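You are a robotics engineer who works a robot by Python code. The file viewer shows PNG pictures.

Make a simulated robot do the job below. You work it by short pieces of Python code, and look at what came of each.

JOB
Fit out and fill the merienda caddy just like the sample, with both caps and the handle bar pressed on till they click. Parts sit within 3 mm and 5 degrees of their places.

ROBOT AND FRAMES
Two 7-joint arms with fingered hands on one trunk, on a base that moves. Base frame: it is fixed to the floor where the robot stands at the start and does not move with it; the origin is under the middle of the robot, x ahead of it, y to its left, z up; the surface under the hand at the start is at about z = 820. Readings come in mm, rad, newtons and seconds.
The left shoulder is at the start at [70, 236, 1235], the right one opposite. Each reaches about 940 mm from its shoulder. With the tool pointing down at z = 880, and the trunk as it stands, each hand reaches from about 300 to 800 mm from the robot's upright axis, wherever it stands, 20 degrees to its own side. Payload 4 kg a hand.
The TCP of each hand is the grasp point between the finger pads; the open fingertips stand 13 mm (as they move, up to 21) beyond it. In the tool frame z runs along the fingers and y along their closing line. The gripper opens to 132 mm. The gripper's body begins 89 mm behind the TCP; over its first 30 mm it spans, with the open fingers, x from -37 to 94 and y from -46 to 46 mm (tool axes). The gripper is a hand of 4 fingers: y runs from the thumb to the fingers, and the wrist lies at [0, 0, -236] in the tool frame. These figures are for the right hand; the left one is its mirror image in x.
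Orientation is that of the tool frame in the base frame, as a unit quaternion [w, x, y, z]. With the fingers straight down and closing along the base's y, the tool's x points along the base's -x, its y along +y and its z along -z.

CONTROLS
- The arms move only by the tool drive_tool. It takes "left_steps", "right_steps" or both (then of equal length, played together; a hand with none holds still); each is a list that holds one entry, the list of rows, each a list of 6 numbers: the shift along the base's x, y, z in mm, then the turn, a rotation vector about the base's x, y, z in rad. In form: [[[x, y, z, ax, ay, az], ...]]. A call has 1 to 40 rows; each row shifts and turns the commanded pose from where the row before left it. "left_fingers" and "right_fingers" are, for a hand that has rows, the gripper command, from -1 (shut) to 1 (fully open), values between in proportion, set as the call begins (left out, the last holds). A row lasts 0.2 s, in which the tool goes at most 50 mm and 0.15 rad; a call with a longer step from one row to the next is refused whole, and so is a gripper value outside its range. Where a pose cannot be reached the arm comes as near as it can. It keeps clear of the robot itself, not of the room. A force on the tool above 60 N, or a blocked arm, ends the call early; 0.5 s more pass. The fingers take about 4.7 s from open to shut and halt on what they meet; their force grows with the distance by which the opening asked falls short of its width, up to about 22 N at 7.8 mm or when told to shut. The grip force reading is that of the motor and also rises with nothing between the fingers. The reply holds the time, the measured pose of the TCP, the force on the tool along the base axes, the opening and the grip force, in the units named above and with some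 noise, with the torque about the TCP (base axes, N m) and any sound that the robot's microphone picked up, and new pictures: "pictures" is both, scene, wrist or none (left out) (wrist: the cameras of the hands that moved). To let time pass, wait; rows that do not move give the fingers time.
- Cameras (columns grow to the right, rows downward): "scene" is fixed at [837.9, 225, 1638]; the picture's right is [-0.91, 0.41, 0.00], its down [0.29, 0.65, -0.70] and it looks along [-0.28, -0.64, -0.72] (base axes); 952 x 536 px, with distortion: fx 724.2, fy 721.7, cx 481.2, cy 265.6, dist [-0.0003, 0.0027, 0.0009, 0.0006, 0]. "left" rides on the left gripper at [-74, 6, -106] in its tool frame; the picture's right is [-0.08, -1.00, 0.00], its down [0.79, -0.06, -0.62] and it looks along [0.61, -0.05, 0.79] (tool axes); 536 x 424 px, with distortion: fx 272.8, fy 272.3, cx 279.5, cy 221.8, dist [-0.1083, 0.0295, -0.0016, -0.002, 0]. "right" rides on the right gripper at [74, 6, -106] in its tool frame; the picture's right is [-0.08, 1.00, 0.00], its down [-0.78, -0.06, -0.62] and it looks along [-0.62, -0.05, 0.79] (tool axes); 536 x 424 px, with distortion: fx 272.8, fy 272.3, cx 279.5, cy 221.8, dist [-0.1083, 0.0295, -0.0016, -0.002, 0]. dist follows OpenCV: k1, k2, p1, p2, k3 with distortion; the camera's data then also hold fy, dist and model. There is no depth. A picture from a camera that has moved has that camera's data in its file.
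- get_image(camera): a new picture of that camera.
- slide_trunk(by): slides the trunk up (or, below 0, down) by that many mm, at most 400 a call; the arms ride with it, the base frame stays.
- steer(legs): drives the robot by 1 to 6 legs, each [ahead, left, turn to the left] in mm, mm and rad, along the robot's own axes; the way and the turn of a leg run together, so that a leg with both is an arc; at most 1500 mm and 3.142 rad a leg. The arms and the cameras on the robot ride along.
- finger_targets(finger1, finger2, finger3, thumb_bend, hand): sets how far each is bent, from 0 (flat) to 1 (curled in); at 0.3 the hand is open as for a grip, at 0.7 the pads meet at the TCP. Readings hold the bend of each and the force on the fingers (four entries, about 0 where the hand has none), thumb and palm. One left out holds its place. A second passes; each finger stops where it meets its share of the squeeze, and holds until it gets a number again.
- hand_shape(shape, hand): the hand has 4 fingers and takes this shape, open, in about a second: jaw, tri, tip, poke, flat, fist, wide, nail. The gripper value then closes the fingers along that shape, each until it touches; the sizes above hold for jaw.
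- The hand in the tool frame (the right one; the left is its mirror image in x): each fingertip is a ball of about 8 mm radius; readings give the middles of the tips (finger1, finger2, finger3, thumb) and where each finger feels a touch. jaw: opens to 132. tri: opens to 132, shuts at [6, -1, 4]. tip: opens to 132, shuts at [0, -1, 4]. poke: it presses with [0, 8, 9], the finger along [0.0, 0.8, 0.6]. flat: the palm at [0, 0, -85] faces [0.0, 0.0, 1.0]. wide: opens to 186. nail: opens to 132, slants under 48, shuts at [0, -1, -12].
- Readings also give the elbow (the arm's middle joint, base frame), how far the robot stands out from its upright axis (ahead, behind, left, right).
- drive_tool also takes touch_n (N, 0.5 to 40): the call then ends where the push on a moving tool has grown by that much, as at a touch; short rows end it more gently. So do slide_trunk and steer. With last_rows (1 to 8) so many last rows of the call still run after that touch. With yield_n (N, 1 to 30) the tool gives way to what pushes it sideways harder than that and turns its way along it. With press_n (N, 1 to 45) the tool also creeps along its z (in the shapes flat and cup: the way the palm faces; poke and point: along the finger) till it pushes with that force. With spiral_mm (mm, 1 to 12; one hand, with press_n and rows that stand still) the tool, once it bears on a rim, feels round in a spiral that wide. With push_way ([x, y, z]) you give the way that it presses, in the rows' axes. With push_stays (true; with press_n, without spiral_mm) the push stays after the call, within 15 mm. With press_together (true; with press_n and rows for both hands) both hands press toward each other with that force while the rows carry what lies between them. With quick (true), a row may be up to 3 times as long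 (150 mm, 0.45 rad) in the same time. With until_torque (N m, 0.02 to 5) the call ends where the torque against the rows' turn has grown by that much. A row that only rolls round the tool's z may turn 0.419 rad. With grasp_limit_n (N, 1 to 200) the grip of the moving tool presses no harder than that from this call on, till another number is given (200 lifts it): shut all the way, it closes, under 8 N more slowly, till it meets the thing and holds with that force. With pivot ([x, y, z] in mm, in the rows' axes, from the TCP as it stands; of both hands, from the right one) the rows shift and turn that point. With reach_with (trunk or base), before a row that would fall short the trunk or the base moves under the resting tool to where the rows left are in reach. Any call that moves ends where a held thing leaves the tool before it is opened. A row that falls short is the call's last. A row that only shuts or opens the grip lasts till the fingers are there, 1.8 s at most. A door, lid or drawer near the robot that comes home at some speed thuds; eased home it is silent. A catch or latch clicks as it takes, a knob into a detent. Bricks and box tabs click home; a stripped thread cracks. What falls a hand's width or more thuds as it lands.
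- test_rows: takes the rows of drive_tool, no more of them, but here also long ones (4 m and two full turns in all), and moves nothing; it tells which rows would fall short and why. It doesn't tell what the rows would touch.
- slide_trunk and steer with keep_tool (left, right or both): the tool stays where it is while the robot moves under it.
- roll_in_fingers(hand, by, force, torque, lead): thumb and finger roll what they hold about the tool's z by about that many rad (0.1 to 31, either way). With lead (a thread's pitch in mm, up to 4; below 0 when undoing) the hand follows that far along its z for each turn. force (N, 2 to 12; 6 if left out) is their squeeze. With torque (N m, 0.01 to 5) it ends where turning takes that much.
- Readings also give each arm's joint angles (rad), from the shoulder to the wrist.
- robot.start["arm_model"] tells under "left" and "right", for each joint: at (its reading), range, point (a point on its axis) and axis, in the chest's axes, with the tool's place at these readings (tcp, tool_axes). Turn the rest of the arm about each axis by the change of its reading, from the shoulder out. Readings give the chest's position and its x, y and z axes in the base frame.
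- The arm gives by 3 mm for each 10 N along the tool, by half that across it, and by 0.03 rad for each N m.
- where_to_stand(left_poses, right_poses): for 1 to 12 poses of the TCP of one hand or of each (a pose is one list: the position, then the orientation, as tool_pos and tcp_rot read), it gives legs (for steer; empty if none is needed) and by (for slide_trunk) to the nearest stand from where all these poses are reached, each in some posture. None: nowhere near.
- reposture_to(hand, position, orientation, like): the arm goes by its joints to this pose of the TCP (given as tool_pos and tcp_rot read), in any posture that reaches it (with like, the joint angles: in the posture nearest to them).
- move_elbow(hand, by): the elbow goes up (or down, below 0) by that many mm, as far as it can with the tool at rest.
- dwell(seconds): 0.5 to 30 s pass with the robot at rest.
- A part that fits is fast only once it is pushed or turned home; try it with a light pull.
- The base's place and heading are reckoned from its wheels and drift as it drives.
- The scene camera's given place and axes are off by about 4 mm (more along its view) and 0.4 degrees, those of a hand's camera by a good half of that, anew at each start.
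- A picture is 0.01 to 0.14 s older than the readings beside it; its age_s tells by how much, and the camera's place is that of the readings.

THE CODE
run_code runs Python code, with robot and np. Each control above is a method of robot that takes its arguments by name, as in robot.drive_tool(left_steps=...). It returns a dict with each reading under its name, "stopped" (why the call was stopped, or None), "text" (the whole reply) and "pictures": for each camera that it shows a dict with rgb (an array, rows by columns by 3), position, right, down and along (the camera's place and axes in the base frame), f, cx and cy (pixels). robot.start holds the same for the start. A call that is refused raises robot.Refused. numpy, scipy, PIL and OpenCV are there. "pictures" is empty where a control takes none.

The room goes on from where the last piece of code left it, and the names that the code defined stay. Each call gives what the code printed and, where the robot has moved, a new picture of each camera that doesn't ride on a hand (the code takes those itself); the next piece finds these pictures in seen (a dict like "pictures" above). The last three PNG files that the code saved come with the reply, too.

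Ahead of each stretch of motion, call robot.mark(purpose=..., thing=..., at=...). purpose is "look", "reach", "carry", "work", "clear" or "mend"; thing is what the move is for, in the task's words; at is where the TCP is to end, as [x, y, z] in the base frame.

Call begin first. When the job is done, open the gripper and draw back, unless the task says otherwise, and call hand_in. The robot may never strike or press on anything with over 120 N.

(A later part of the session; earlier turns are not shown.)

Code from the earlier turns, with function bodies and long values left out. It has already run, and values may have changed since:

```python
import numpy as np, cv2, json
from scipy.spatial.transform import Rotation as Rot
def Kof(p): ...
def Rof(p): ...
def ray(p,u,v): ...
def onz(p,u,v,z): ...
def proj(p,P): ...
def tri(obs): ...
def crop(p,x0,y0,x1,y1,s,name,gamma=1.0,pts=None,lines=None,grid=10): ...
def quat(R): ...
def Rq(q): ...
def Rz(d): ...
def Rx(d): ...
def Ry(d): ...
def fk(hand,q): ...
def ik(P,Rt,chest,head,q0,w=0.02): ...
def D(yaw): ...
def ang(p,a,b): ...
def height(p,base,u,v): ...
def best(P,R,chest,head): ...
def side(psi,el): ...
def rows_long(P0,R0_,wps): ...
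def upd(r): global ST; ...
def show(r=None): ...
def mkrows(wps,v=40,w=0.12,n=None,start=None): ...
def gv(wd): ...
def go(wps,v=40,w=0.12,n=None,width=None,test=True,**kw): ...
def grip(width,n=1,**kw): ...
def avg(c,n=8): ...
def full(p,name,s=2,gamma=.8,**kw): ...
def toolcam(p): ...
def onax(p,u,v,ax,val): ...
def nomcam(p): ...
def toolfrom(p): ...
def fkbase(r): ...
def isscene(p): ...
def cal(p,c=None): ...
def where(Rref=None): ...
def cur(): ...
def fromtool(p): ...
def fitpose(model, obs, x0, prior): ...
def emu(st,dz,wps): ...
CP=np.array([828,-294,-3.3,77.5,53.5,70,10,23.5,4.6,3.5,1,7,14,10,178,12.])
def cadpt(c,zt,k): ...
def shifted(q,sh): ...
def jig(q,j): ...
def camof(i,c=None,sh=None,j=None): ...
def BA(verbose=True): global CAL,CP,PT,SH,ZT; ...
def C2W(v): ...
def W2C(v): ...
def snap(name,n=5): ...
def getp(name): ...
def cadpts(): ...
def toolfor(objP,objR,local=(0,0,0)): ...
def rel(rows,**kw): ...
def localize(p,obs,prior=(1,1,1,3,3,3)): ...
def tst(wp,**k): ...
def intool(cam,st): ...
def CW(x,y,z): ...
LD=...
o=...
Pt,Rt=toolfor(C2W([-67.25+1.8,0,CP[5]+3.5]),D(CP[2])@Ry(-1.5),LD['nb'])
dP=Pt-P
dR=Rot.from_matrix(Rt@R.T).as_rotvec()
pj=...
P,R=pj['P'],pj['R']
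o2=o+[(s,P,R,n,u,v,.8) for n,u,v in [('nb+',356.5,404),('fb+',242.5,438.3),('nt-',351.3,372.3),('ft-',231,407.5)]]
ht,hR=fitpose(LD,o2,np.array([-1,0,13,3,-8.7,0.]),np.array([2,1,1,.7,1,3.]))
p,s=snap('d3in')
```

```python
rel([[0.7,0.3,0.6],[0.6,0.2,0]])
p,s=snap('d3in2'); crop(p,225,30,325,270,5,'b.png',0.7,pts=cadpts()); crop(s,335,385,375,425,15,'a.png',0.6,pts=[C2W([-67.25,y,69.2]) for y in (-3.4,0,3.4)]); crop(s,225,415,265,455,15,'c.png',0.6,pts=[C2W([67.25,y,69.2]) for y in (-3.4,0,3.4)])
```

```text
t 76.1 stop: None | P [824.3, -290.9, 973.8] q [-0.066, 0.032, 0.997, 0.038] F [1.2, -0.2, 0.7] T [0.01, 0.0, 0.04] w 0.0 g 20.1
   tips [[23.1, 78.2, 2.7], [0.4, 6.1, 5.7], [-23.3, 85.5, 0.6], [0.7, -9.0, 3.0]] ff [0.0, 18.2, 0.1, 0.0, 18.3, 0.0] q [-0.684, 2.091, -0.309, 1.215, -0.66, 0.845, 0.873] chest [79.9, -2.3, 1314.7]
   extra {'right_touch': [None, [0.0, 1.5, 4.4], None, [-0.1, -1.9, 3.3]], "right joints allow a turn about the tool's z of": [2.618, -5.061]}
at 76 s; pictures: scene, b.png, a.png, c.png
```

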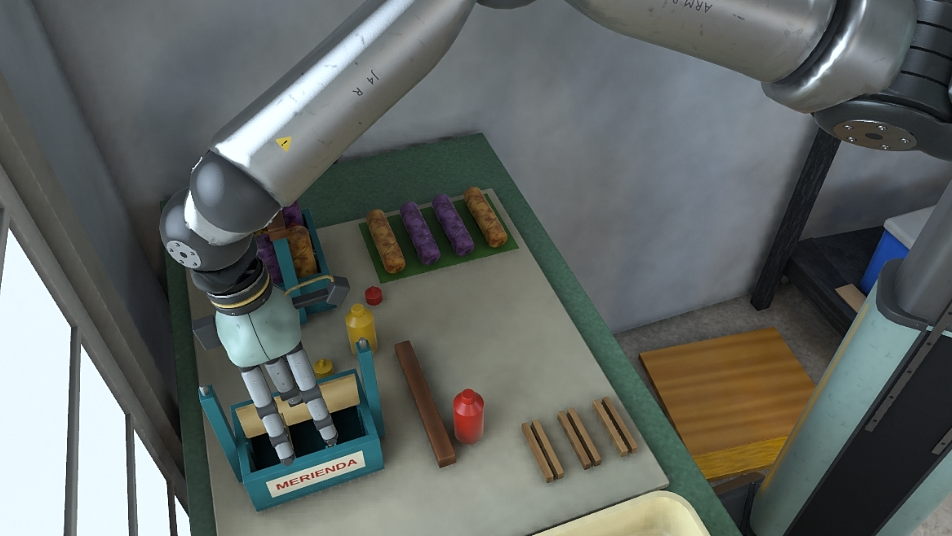

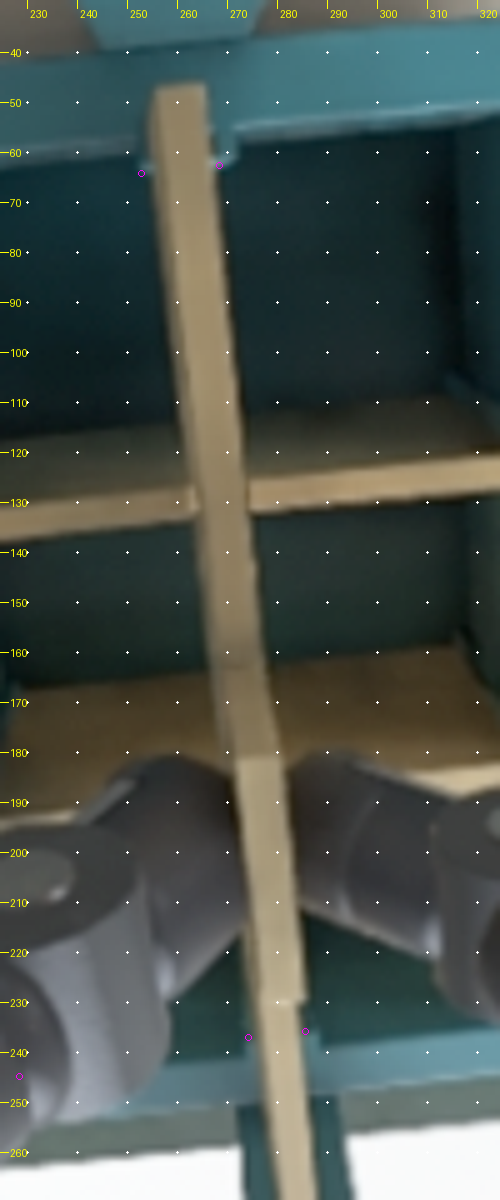

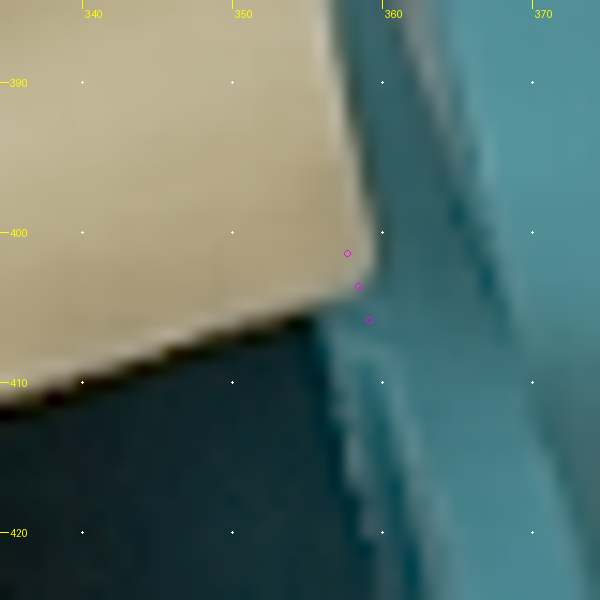

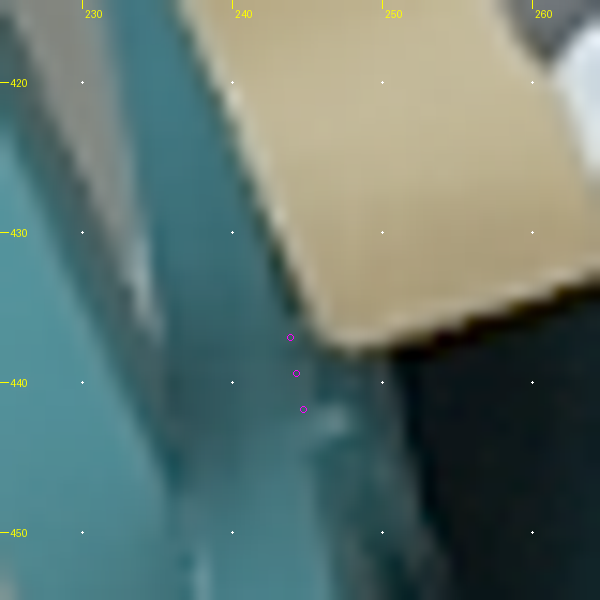

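```python
rel([[0.9,0.3,-0.3],[0.8,0.3,-0.3]])
def look3(n):
    global p,s
    p,s=snap(n); crop(p,225,30,325,290,4,'b.png',0.7,pts=cadpts()); crop(s,335,385,375,425,12,'a.png',0.6,pts=[C2W([-67.25,y,69.2]) for y in (-3.4,0,3.4)]); crop(s,225,415,265,455,12,'c.png',0.6,pts=[C2W([67.25,y,69.2]) for y in (-3.4,0,3.4)])
look3('d3in3')
```

```text
t 77.1 stop: None | P [827.1, -290.3, 971.5] q [-0.066, 0.032, 0.997, 0.038] F [-0.2, -0.5, 0.8] T [-0.05, 0.02, -0.02] w 0.0 g 20.3
   tips [[23.1, 78.2, 2.7], [0.4, 6.1, 5.7], [-23.3, 85.5, 0.6], [0.7, -9.0, 3.0]] ff [0.1, 18.2, 0.0, 0.0, 18.3, 0.0] q [-0.703, 2.093, -0.298, 1.203, -0.654, 0.852, 0.876] chest [79.6, -2.3, 1314.7]
   extra {'right_touch': [None, [0.4, 2.3, 3.4], None, [0.0, -1.4, 2.8]], "right joints allow a turn about the tool's z of": [2.618, -5.061]}
at 77 s; pictures: scene, b.png, a.png, c.png
```

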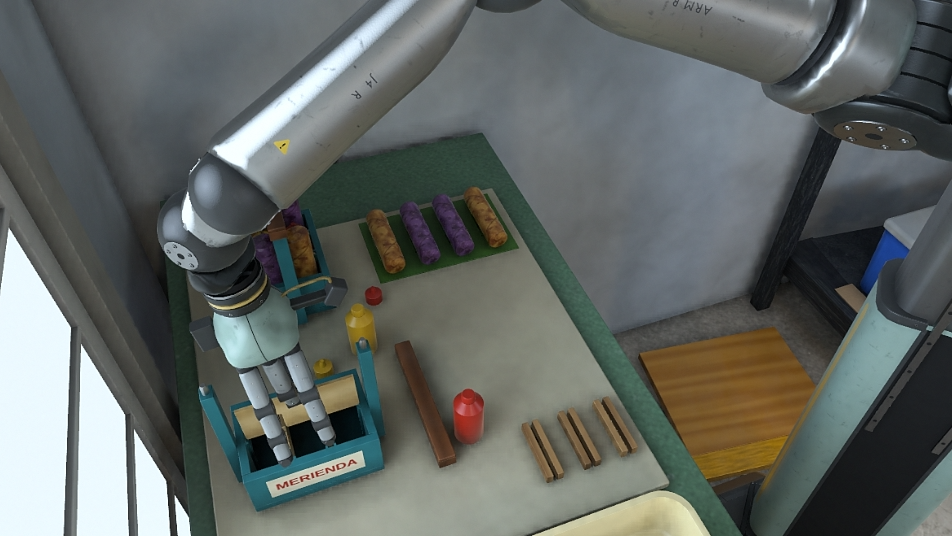

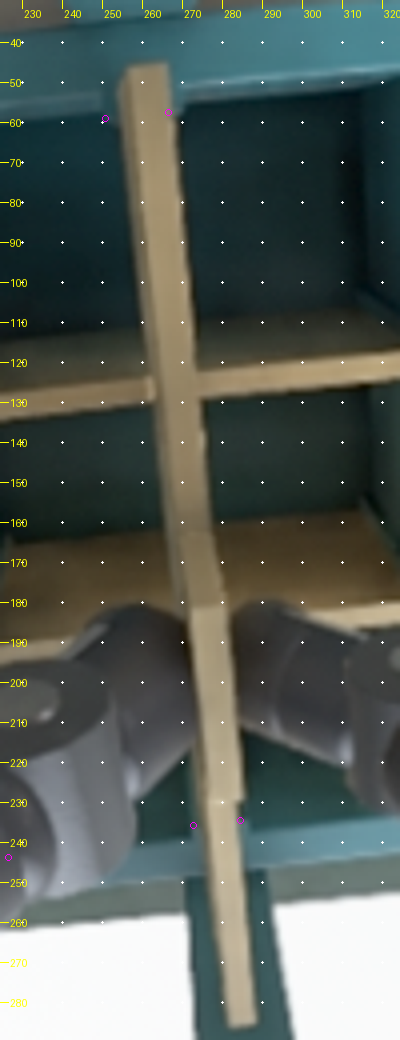

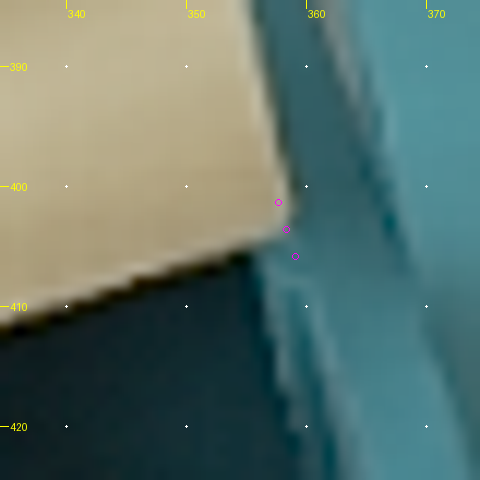

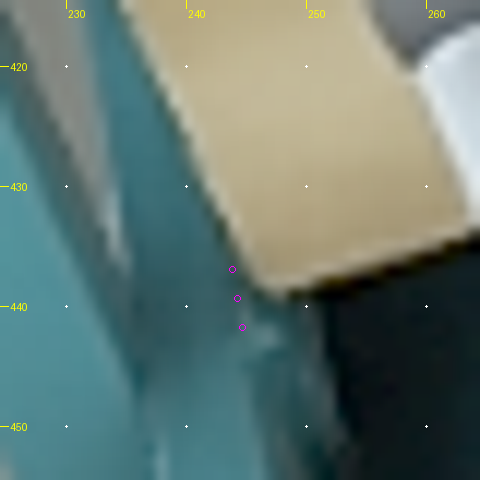

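```python
rel([[0,0,1.3],[0,0,1.2]])
look3('d3in4'); crop(p,235,35,305,145,9,'b.png',1.0,pts=cadpts()); crop(p,245,190,315,300,9,'c.png',1.0,pts=cadpts()); crop(s,225,365,375,450,8,'a.png',0.7,pts=[C2W([x,y,69.2]) for y in (-3.4,0,3.4) for x in (67.25,-67.25)])
```

```text
t 77.8 stop: None | P [827.5, -290.8, 976.2] q [-0.066, 0.031, 0.997, 0.039] F [-0.1, -0.2, 0.2] T [-0.03, 0.04, -0.04] w 0.0 g 19.8
   tips [[23.1, 78.2, 2.7], [0.4, 6.1, 5.7], [-23.3, 85.5, 0.6], [0.7, -9.0, 3.0]] ff [0.1, 18.1, 0.0, 0.1, 18.1, 0.1] q [-0.693, 2.096, -0.302, 1.203, -0.66, 0.855, 0.873] chest [79.9, -2.3, 1314.7]
   extra {'right_touch': [None, [-0.9, 2.2, 4.5], None, [0.2, -2.6, 2.3]], "right joints allow a turn about the tool's z of": [2.618, -5.061]}
at 78 s; pictures: scene, b.png, c.png, a.png
```

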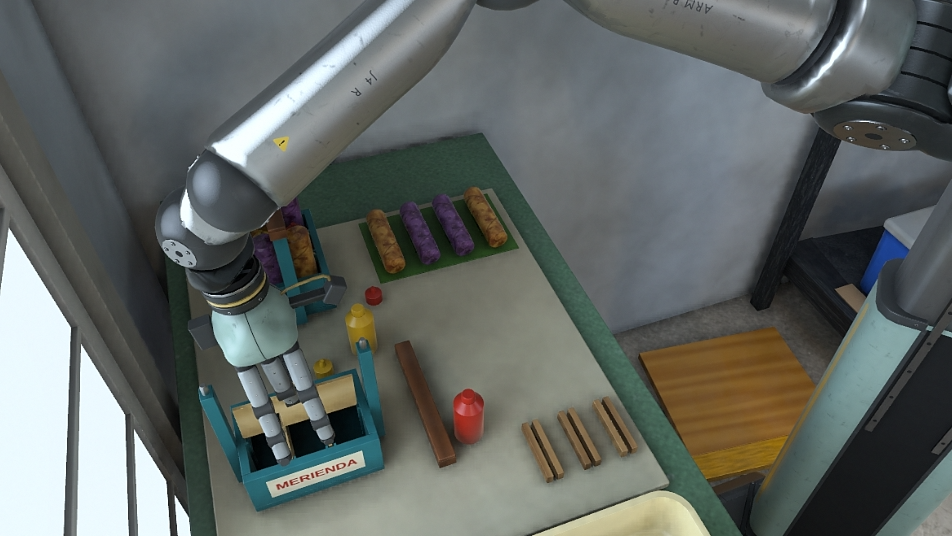

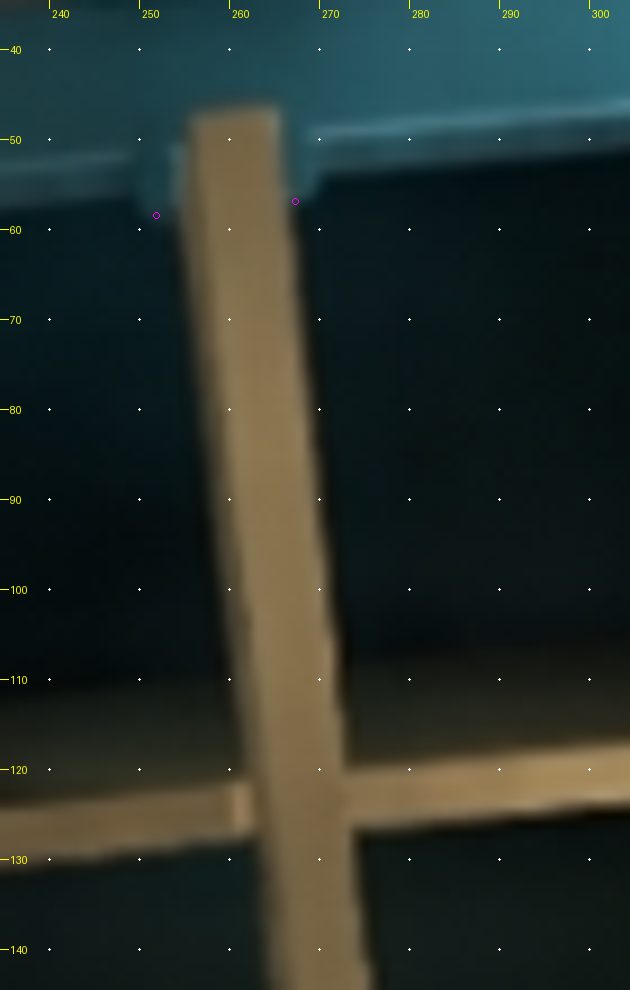

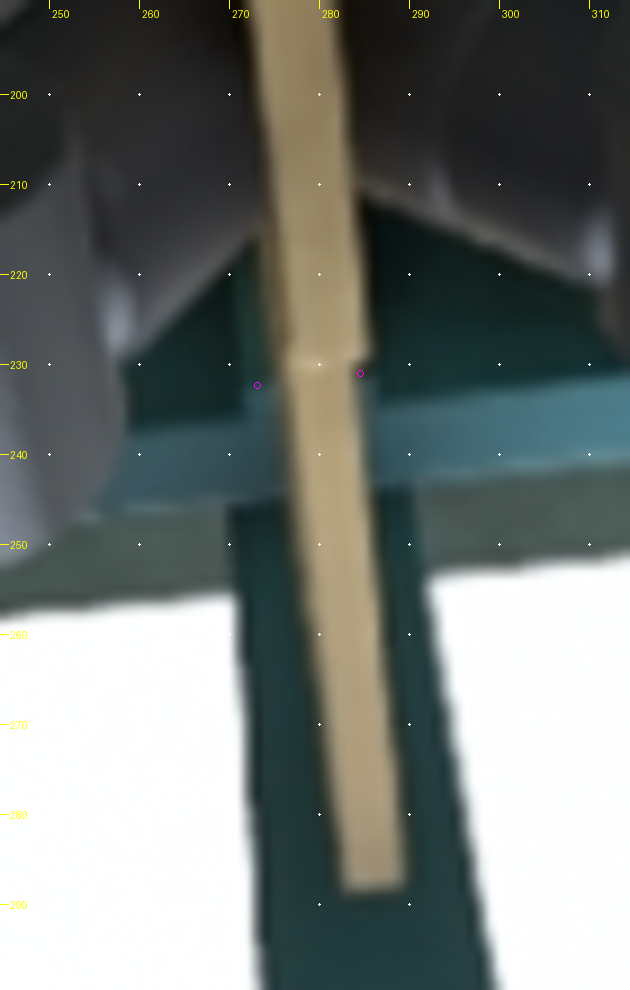

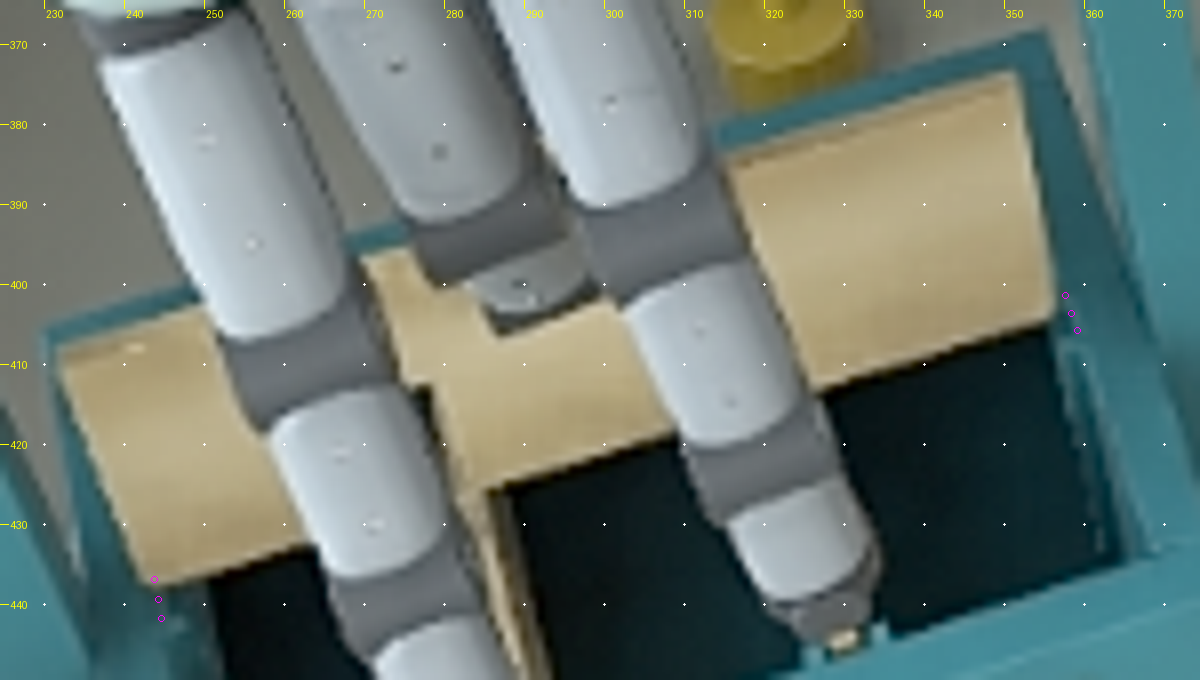

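```python
rel([[-0.4,0.8,-0.7],[-0.2,0,-0.9],[0,0,-0.9]])
def look3(n):
    global p,s
    p,s=snap(n); crop(p,235,35,305,145,7,'b.png',1.0,pts=cadpts()); crop(p,245,190,315,300,7,'c.png',1.0,pts=cadpts()); crop(s,225,365,375,450,8,'a.png',0.7,pts=[C2W([x,y,69.2]) for y in (-3.4,0,3.4) for x in (67.25,-67.25)])
look3('d3in5')
```

```text
t 78.6 stop: None | P [825.3, -290.0, 971.8] q [-0.066, 0.032, 0.997, 0.038] F [-0.4, 0.2, 0.1] T [0.01, 0.0, 0.02] w 0.0 g 20.2
   tips [[23.1, 78.2, 2.7], [0.4, 6.1, 5.7], [-23.3, 85.5, 0.6], [0.7, -9.0, 3.0]] ff [0.0, 18.1, 0.0, 0.0, 18.0, 0.0] q [-0.698, 2.093, -0.297, 1.208, -0.658, 0.846, 0.876] chest [79.9, -2.3, 1314.7]
   extra {'right_touch': [None, [-0.1, 2.2, 4.2], None, [0.0, -1.5, 3.1]], "right joints allow a turn about the tool's z of": [2.618, -5.061]}
at 79 s; pictures: scene, b.png, c.png, a.png
```

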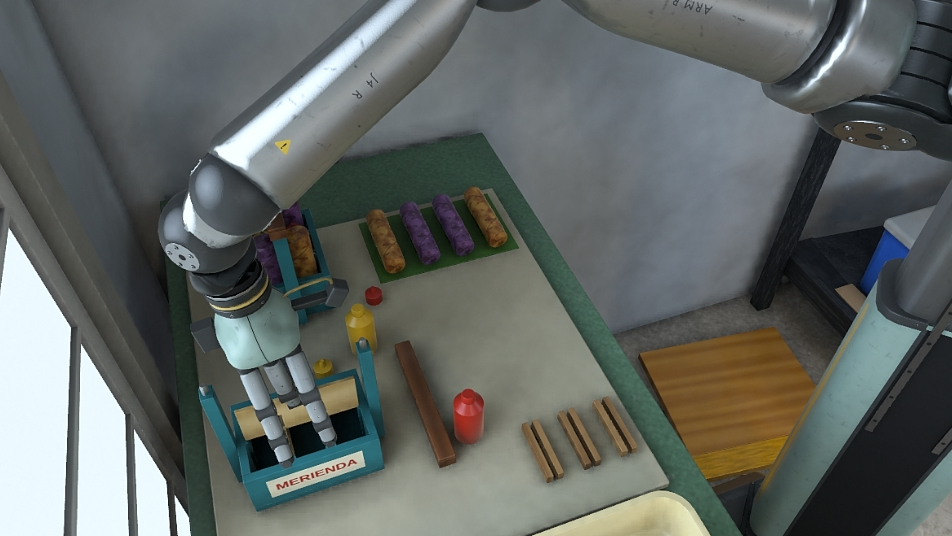

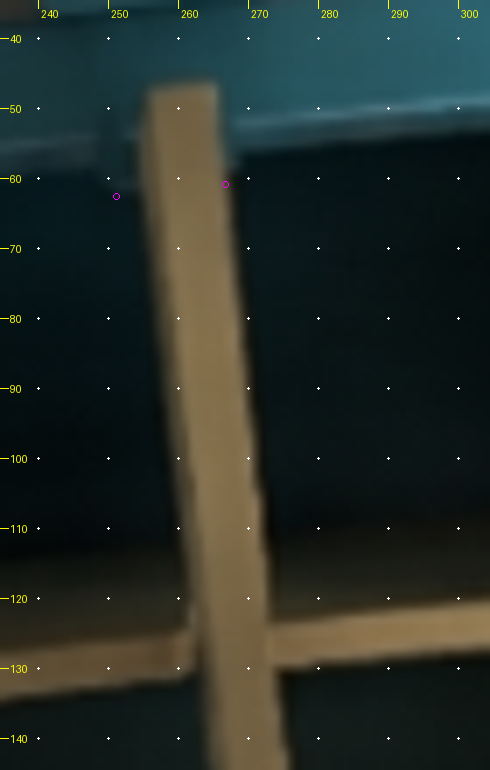

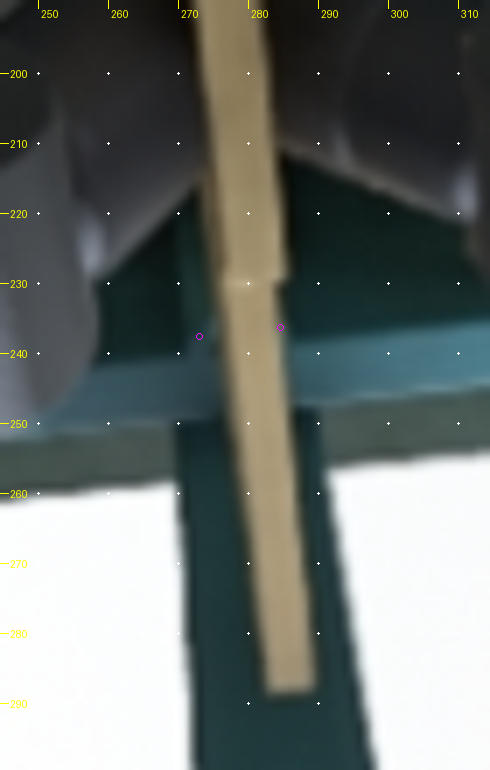

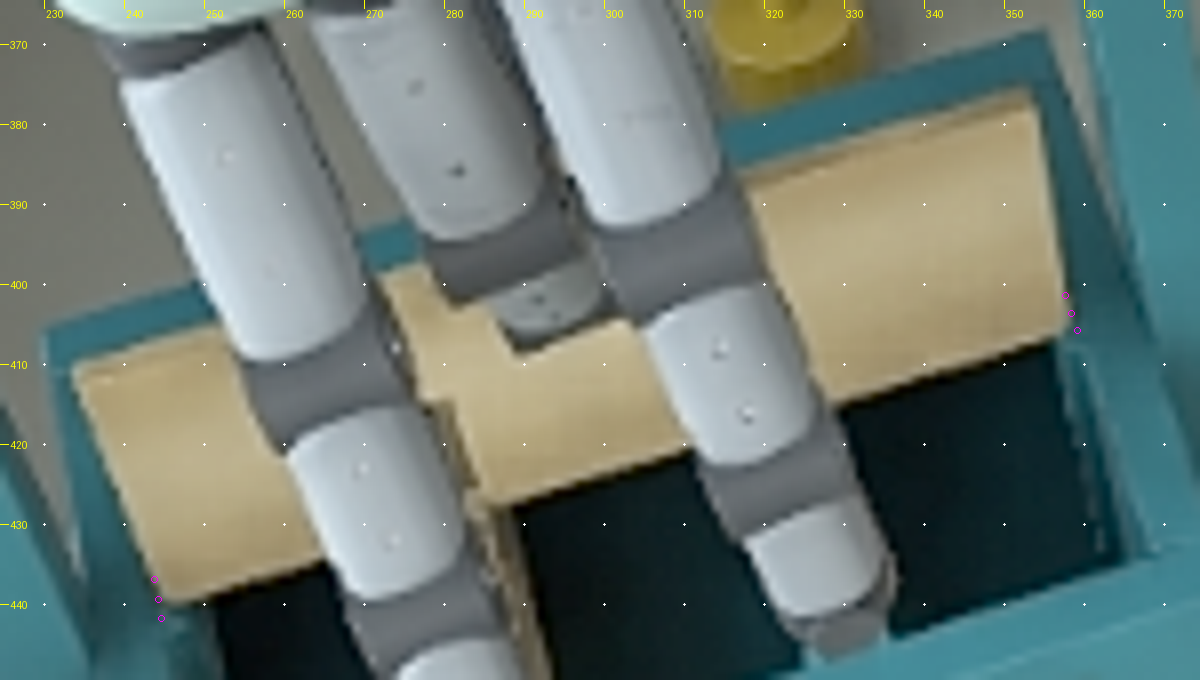

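```python
rel([[0,0,-2],[0,0,-2],[0,0,-3]]+[[0.45,-0.1,-4,0,0.0048,0]]*4+[[0,-0.12,-5]]*6+[[0,0,-2]]*6,touch_n=4.5)
p,s=snap('d3in6'); full(p,'a.png',pts=cadpts()); crop(s,220,360,390,500,6,'c.png',0.6,pts=cadpts())
```

```text
t 80.0 stop: stopped in row 5 (right hand): the force on the tool changed by as much as was asked; the commanded pose now lies on the row's line, as far along as the tool got | P [825.4, -289.0, 967.0] q [-0.066, 0.031, 0.997, 0.039] F [0.5, -0.8, 0.1] T [0.02, 0.01, -0.02] w 0.0 g 20.5
   tips [[23.1, 78.2, 2.7], [0.4, 6.1, 5.7], [-23.3, 85.5, 0.6], [0.7, -9.0, 3.0]] ff [0.1, 18.0, 0.0, 0.0, 18.3, 0.0] q [-0.714, 2.086, -0.284, 1.206, -0.651, 0.84, 0.88] chest [79.7, -2.3, 1314.7]
   extra {'right_touch': [None, [0.0, 1.6, 4.3], None, [0.5, -1.8, 2.9]], "right joints allow a turn about the tool's z of": [2.618, -4.887], 'stopped in row 5 (right hand)': "the force on the tool changed by as much as was asked; the commanded pose now lies on the row's line, as far along as the tool got"}
at 80 s; pictures: scene, a.png, c.png
```

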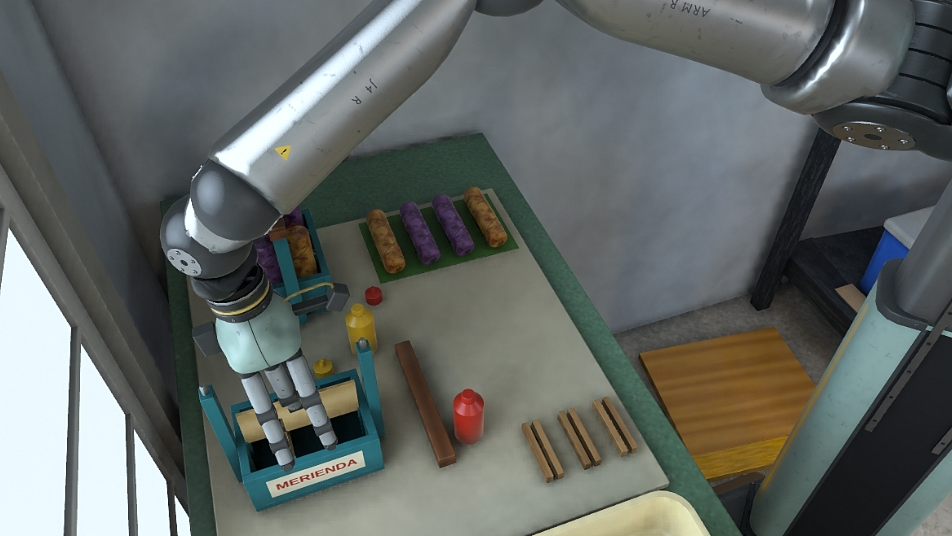

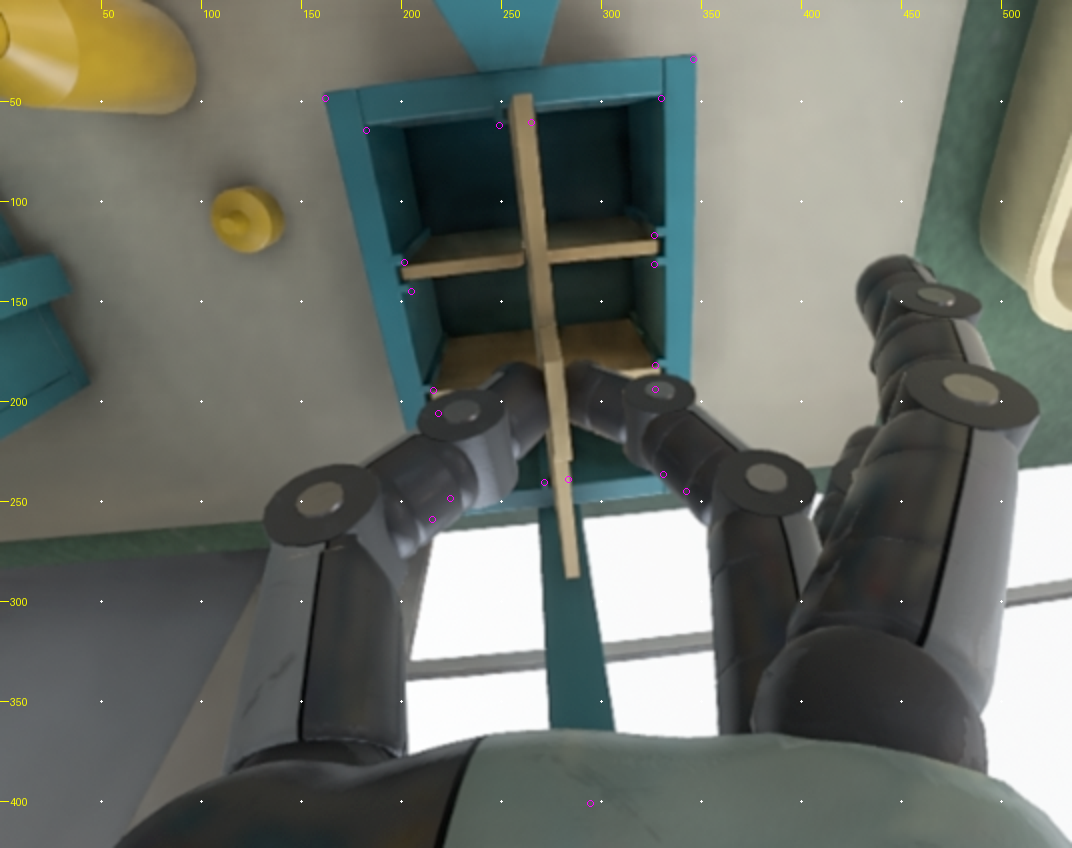

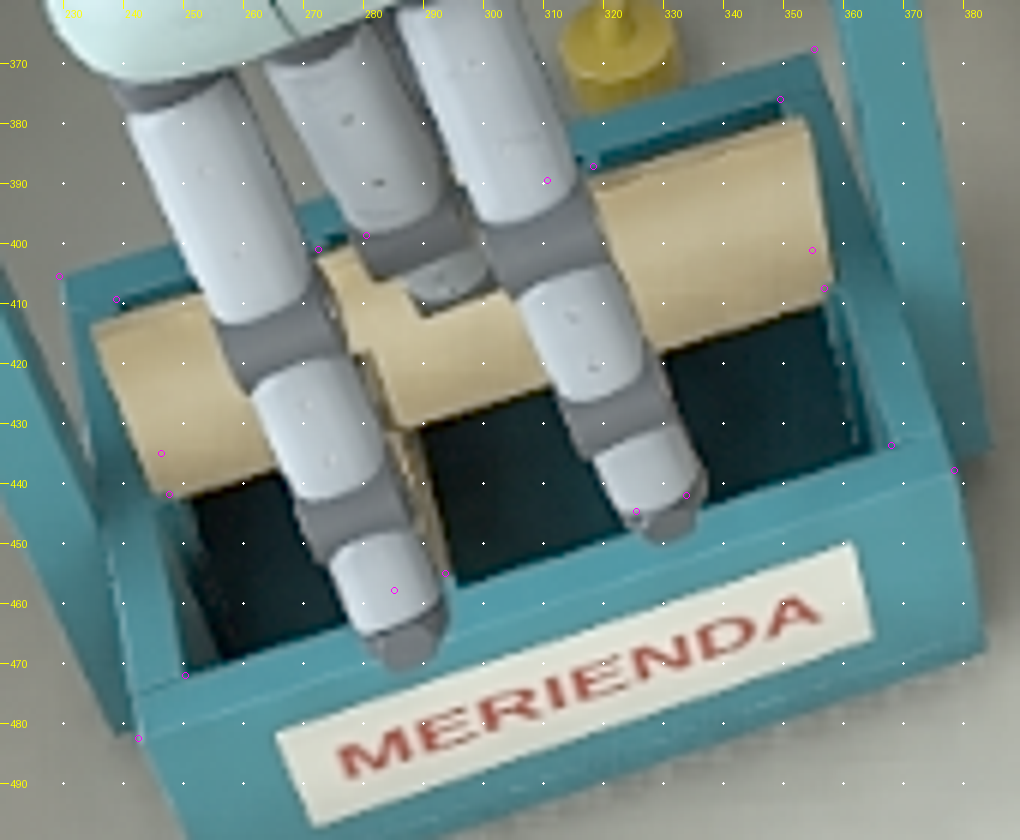

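```python
crop(p,240,40,300,200,7,'b.png',0.8); crop(p,250,205,305,295,9,'c.png',0.8); crop(s,262,405,302,445,18,'a.png',1.3)
```

```text
at 80 s; pictures: b.png, c.png, a.png
```

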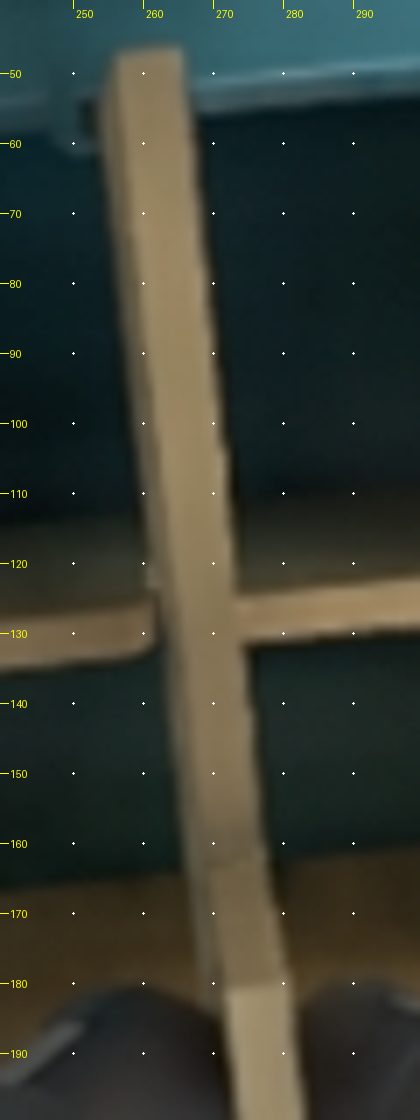

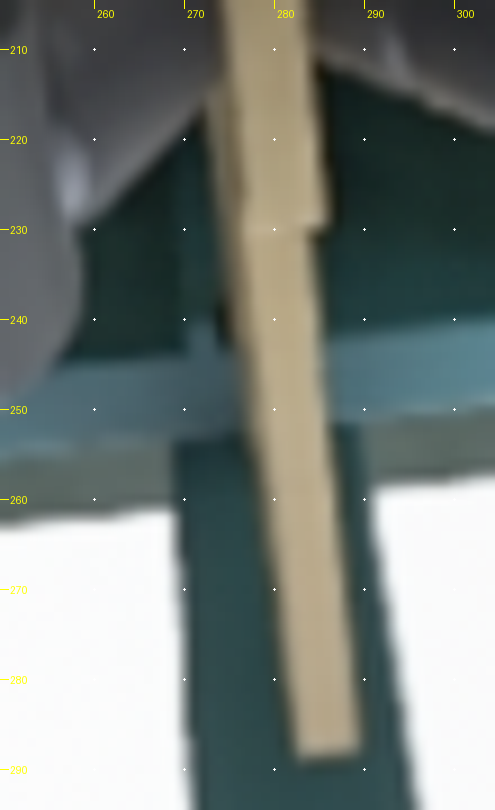

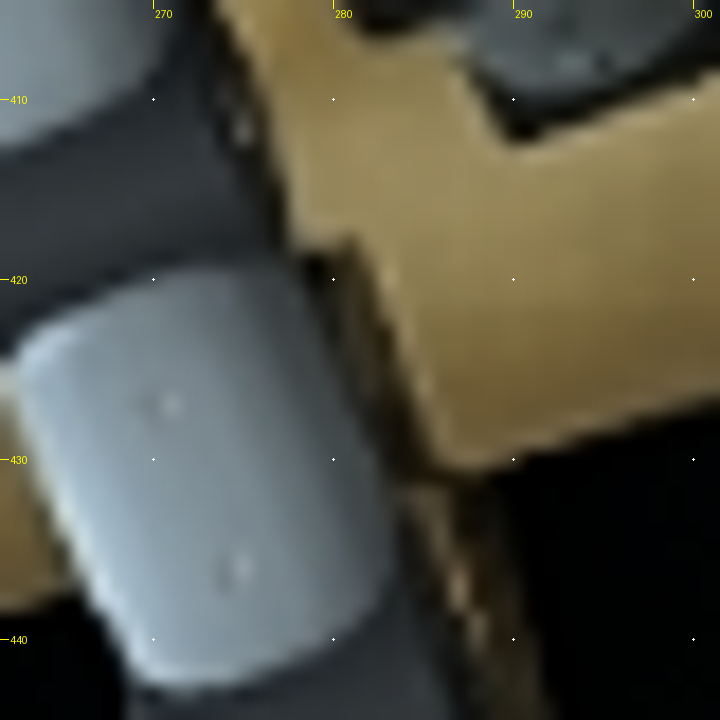

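```python
rel([[0.4,-0.7,-0.5],[0.1,-0.1,-1.5],[0,0,-2]]+[[0.4,-0.1,-4,0,0.0048,0]]*4+[[0,-0.12,-5]]*6+[[0,0,-2]]*5,touch_n=5.5)
p,s=snap('d3in7'); full(p,'a.png',pts=cadpts()); crop(s,220,360,390,500,6,'c.png',0.6,pts=cadpts())
```

```text
t 84.0 stop: stopped in row 17 (right hand): the force on the tool changed by as much as was asked; the commanded pose now lies on the row's line, as far along as the tool got | P [828.7, -291.8, 912.6] q [-0.076, 0.031, 0.996, 0.042] F [-2.2, 0.2, 0.1] T [0.03, 0.02, -0.03] w 0.0 g 19.9
   tips [[23.1, 78.2, 2.7], [0.4, 6.1, 5.7], [-22.9, 85.8, 0.8], [0.7, -9.0, 3.0]] ff [0.1, 18.6, 0.1, 0.0, 18.2, 0.0] q [-0.977, 2.051, -0.134, 1.098, -0.546, 0.859, 0.923] chest [79.3, -0.9, 1314.4]
   extra {'right_touch': [None, [0.4, 2.0, 4.1], None, [-0.3, -1.8, 2.4]], "right joints allow a turn about the tool's z of": [2.269, -4.712], 'stopped in row 17 (right hand)': "the force on the tool changed by as much as was asked; the commanded pose now lies on the row's line, as far along as the tool got"}
at 84 s; pictures: scene, a.png, c.png
```

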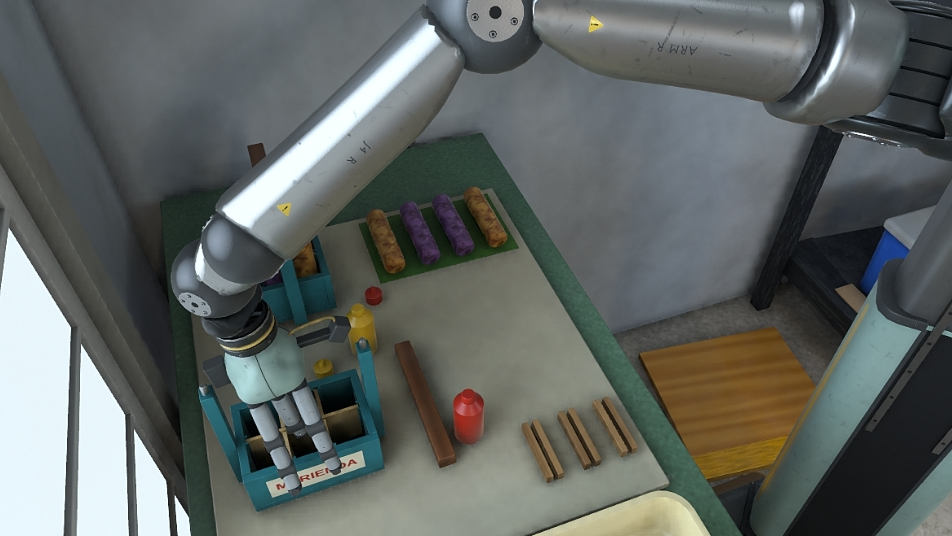

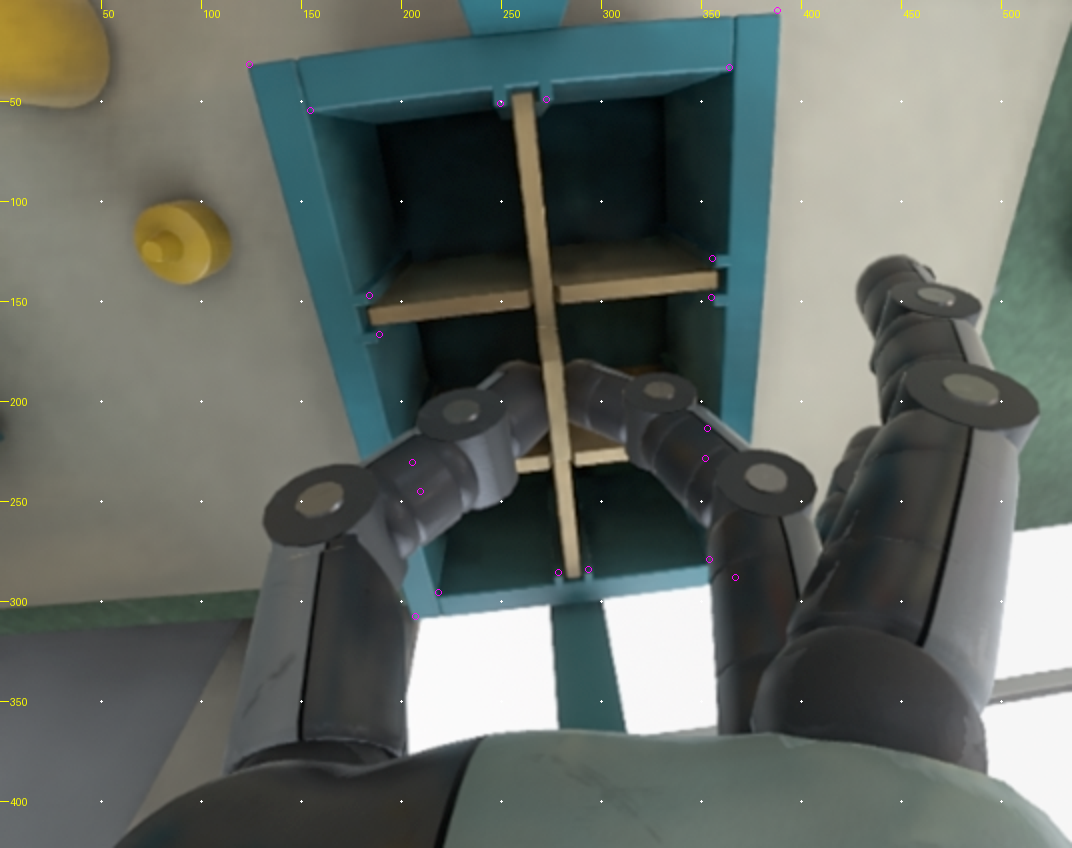

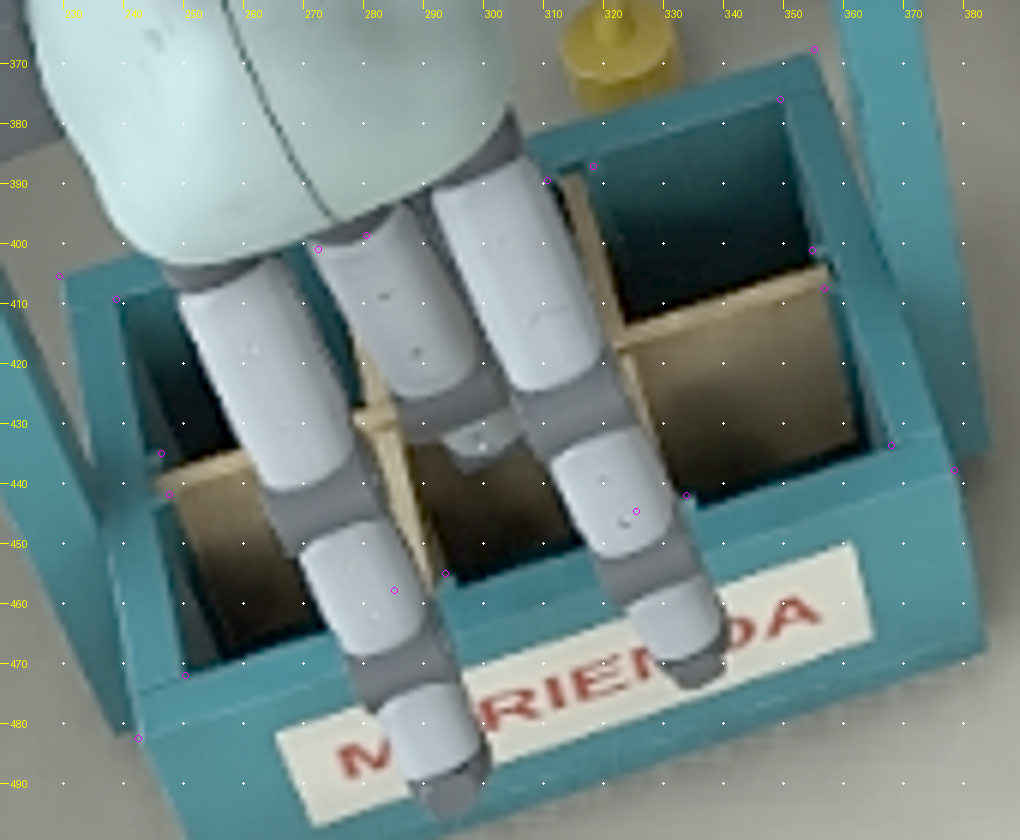

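```python
def seg(a,b,r0,r1,n): return [np.r_[np.array(a)*(1-t)+np.array(b)*t,r0*(1-t)+r1*t] for t in np.linspace(0,1,n)]
def hand(wd,shape='jaw',spare=(80,101)):
    S=[];h=wd/2
    for x in (23,0,-23):
        if shape=='jaw' or x==0: ch=[[(x,22,-92),(x,37+.28*h,-46),(x,22+.69*h,-16),(x,8+h,5)]]
        else: ch=[[(x,22,-92),(x,56+(y-74)*.2,-48-(y-74)*.2),(x,67+(y-74)*.65,-18-(y-74)*.4),(x,y,5-(y-74)*.55)] for y in spare]
        for c in ch: S+=seg(c[0],c[1],11,11.5,7)+seg(c[1],c[2],10.5,10,5)+seg(c[2],c[3],9,8,5)
    c=[(0,-30,-88),(0,-41-min(h,17)*.5-max(h-17,0)*.1,-43),(0,-19.5-.78*h,-16),(0,-9-h,4)]
    S+=seg(c[0],c[1],13,13,7)+seg(c[1],c[2],12,11,5)+seg(c[2],c[3],10,9,5)
    for x in (-25,-3,20):
        for y in (-26,0,26):
            for z in (-106,-128): S.append([x,y,z,22])
    S+=seg((-50,0,-105),(-50,0,-130),9,9,4)+seg((45,6,-122),(70,6,-122),9,9,3)+[[81,7,-120,17]]+seg((0,0,-155),(0,0,-200),38,38,3)+[[0,0,-236,47]]
    return np.array(S,float)
def sdbox(X,c,hs,yaw):
    q=np.abs((X-c)@Rz(yaw))-hs; return np.linalg.norm(np.maximum(q,0),axis=1)+np.minimum(q.max(1),0)
def sdcyl(X,c,r,z1):
    a=np.linalg.norm(X[:,:2]-c[:2],axis=1)-r; b=X[:,2]-z1; return np.hypot(np.maximum(a,0),np.maximum(b,0))+np.minimum(np.maximum(a,b),0)
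def sdcap(X,a,b,r):
    t=np.clip((X-a)@(b-a)/((b-a)@(b-a)),0,1); return np.linalg.norm(X-a-t[:,None]*(b-a),axis=1)-r
SC=np.array([780.1,-590.5,0])
ENV={'table':lambda X:X[:,2]-833,'caddy':lambda X:sdbox(X,CW(0,0,868),[77,53.8,34.7],CP[2]),'tab':lambda X:sdbox(X,CW(0,0,900),[15,2.5,17.5],CP[2]),
'post+':lambda X:np.minimum(sdbox(X,CW(83.8,0,920),[6.8,8.6,86],CP[2]),sdcyl(X,CW(83.8,0,0),4,1019.5)),'post-':lambda X:np.minimum(sdbox(X,CW(-83.8,0,920),[6.8,8.6,86],CP[2]),sdcyl(X,CW(-83.8,0,0),4,1019.5)),
'sample':lambda X:np.minimum.reduce([sdbox(X,SC+[0,0,868],[54,78,36],-3.7),sdbox(X,SC+[0,0,900],[42,65,74],-3.7),sdbox(X,SC+[0,0,930],[11,96,93],-3.7)]),
'basin':lambda X:sdbox(X,np.array([690,80,860]),[235,150,60],-3.7),'window':lambda X:985+.065*(X[:,1]+250)-X[:,0],'wall':lambda X:X[:,1]+825+.065*(X[:,0]-370),
'bar':lambda X:sdbox(X,np.array([675,-303,841]),[11,96,8],-3.2)}
CELL={'A':(46.2,-23),'B':(-46.2,-23),'C':(46.2,23),'D':(-46.2,23),'Y':(0,-23),'R':(0,23)}
OPT={k:(lambda X,k=k:sdcyl(X,CW(*CELL[k],0),17,973)) for k in 'ABCD'}
for k in 'YR': OPT[k]=lambda X,k=k:np.minimum.reduce([sdcyl(X,CW(*CELL[k],0),19,905),sdcyl(X,CW(*CELL[k],0),13,932),sdcyl(X,CW(*CELL[k],0),3.5,943)])
OPT['y']=lambda X:np.minimum(sdcyl(X,PT['ybottop'],19,897),sdcyl(X,PT['ybottop'],9,917)); OPT['r']=lambda X:np.minimum(sdcyl(X,PT['rbot2'],19,897),sdcyl(X,PT['rbot2'],9,917))
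def clear(P,R,H,extra=''):
    X=P+H[:,:3]@R.T; o={k:(f(X)-H[:,3]).min() for k,f in list(ENV.items())+[(k,OPT[k]) for k in extra]}
    k=min(o,key=o.get); return round(float(o[k]),1),k
for shape,el,zm,ex0 in [('jaw',22,942,'yr'),('jaw',22,944,'YR'),('tip',45,950,'YR')]:
    H=hand(44,shape); print(shape,el,ex0)
    for k in 'ABCD':
        out=[]
        for psi in range(-180,180,10):
            R=side(psi,el); c=clear(CW(*CELL[k],zm)-R[:,2]*4.5,R,H,ex0); c2=clear(CW(*CELL[k],zm)-R[:,2]*4.5,R,H,ex0+'ABCD'.replace(k,''))
            if c[0]>-1: out.append(f'{psi}:{c[0]}'+(f'({c2[1]}{c2[0]})' if c2[0]<c[0] else ''))
        print('  ',k,' '.join(out))
```

```text
jaw 22 yr
   A -160:9.8(B-15.0) -150:9.8(B-15.0) -140:9.8(B-8.1) -130:0.8(B-3.5) 130:-0.5(D-20.8) 140:1.3(D-26.4)
   B -70:8.5 -60:3.5 -50:-0.4(A-3.0) 120:-0.7(D-8.9) 130:6.2(D-16.4) 140:9.8(D-24.2) 150:9.8(D-23.7) 160:9.8(D-18.8) 170:4.1(D-14.0)
   C 80:2.1 90:7.5 100:9.8 110:8.5 120:3.5 130:-0.3(D-3.0) 160:-0.2(D-25.1)
   D -170:3.7(B-15.6) -160:9.8(B-21.7) -150:9.8(B-26.2) -140:9.1(B-21.8) -130:4.5(B-15.9) -50:-0.5(A-20.8) 50:9.8(C-3.5) 60:9.8(C2.4) 70:6.5 80:1.0
jaw 22 YR
   A -160:8.8(B-13.0) -150:8.7(B-13.7) -140:2.8(B-8.1) -130:-0.8(B-3.5)
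   B 120:-0.7(D-8.9) 130:6.2(D-16.4) 140:11.2(D-24.2) 150:11.8(D-23.7) 160:11.7(D-18.8) 170:4.1(D-14.0)
   C 80:-0.0
   D -170:3.7(B-15.6) -160:10.4(B-21.7) -150:11.8(B-26.2) -140:9.5(B-21.8) -130:5.1(B-15.9) 50:-0.8(C-3.5) 80:1.0
tip 45 YR
   A -170:2.5(C-8.5) -160:15.7(C-4.4) -150:19.9(C0.5) -140:16.1(C5.9) -130:12.6(B5.7) -120:7.0(B6.5) -110:1.6 -100:-0.8 130:-0.6(B-13.0) 140:3.4(C-15.0)
   B -100:2.0(A-12.8) -90:6.5(A-6.9) -80:7.2(A-14.7) -70:9.2(A-23.3) -60:12.3(A-20.8) -50:4.7(C-23.2) 30:2.4(D-16.3) 40:2.1(D-13.3) 120:-0.1(D-5.1) 130:3.3(D-11.5) 140:6.2(D-15.0) 150:6.0(D-19.5) 160:5.6(D-19.5) 170:-0.3(D-15.3)
   C -150:2.4(A-16.3) -140:2.1(A-13.3) 80:2.0(D-12.8) 90:6.5(D-6.9) 100:7.2(D-14.7) 110:9.2(D-23.3) 120:12.3(D-20.8) 130:4.7(B-23.2) 160:3.2(B-7.9)
   D -170:-0.2(B-18.3) -160:6.5(B-18.5) -150:5.8(B-16.3) -140:5.0(B-13.3) -50:-0.6(C-13.0) -40:3.4(B-15.0) 30:12.9(B0.5) 40:16.1(B5.9) 50:12.6(C5.7) 60:9.2(C6.5) 70:6.7 80:5.3 90:4.5 100:-0.5
at 84 s; pictures: none, as the robot has not moved
```

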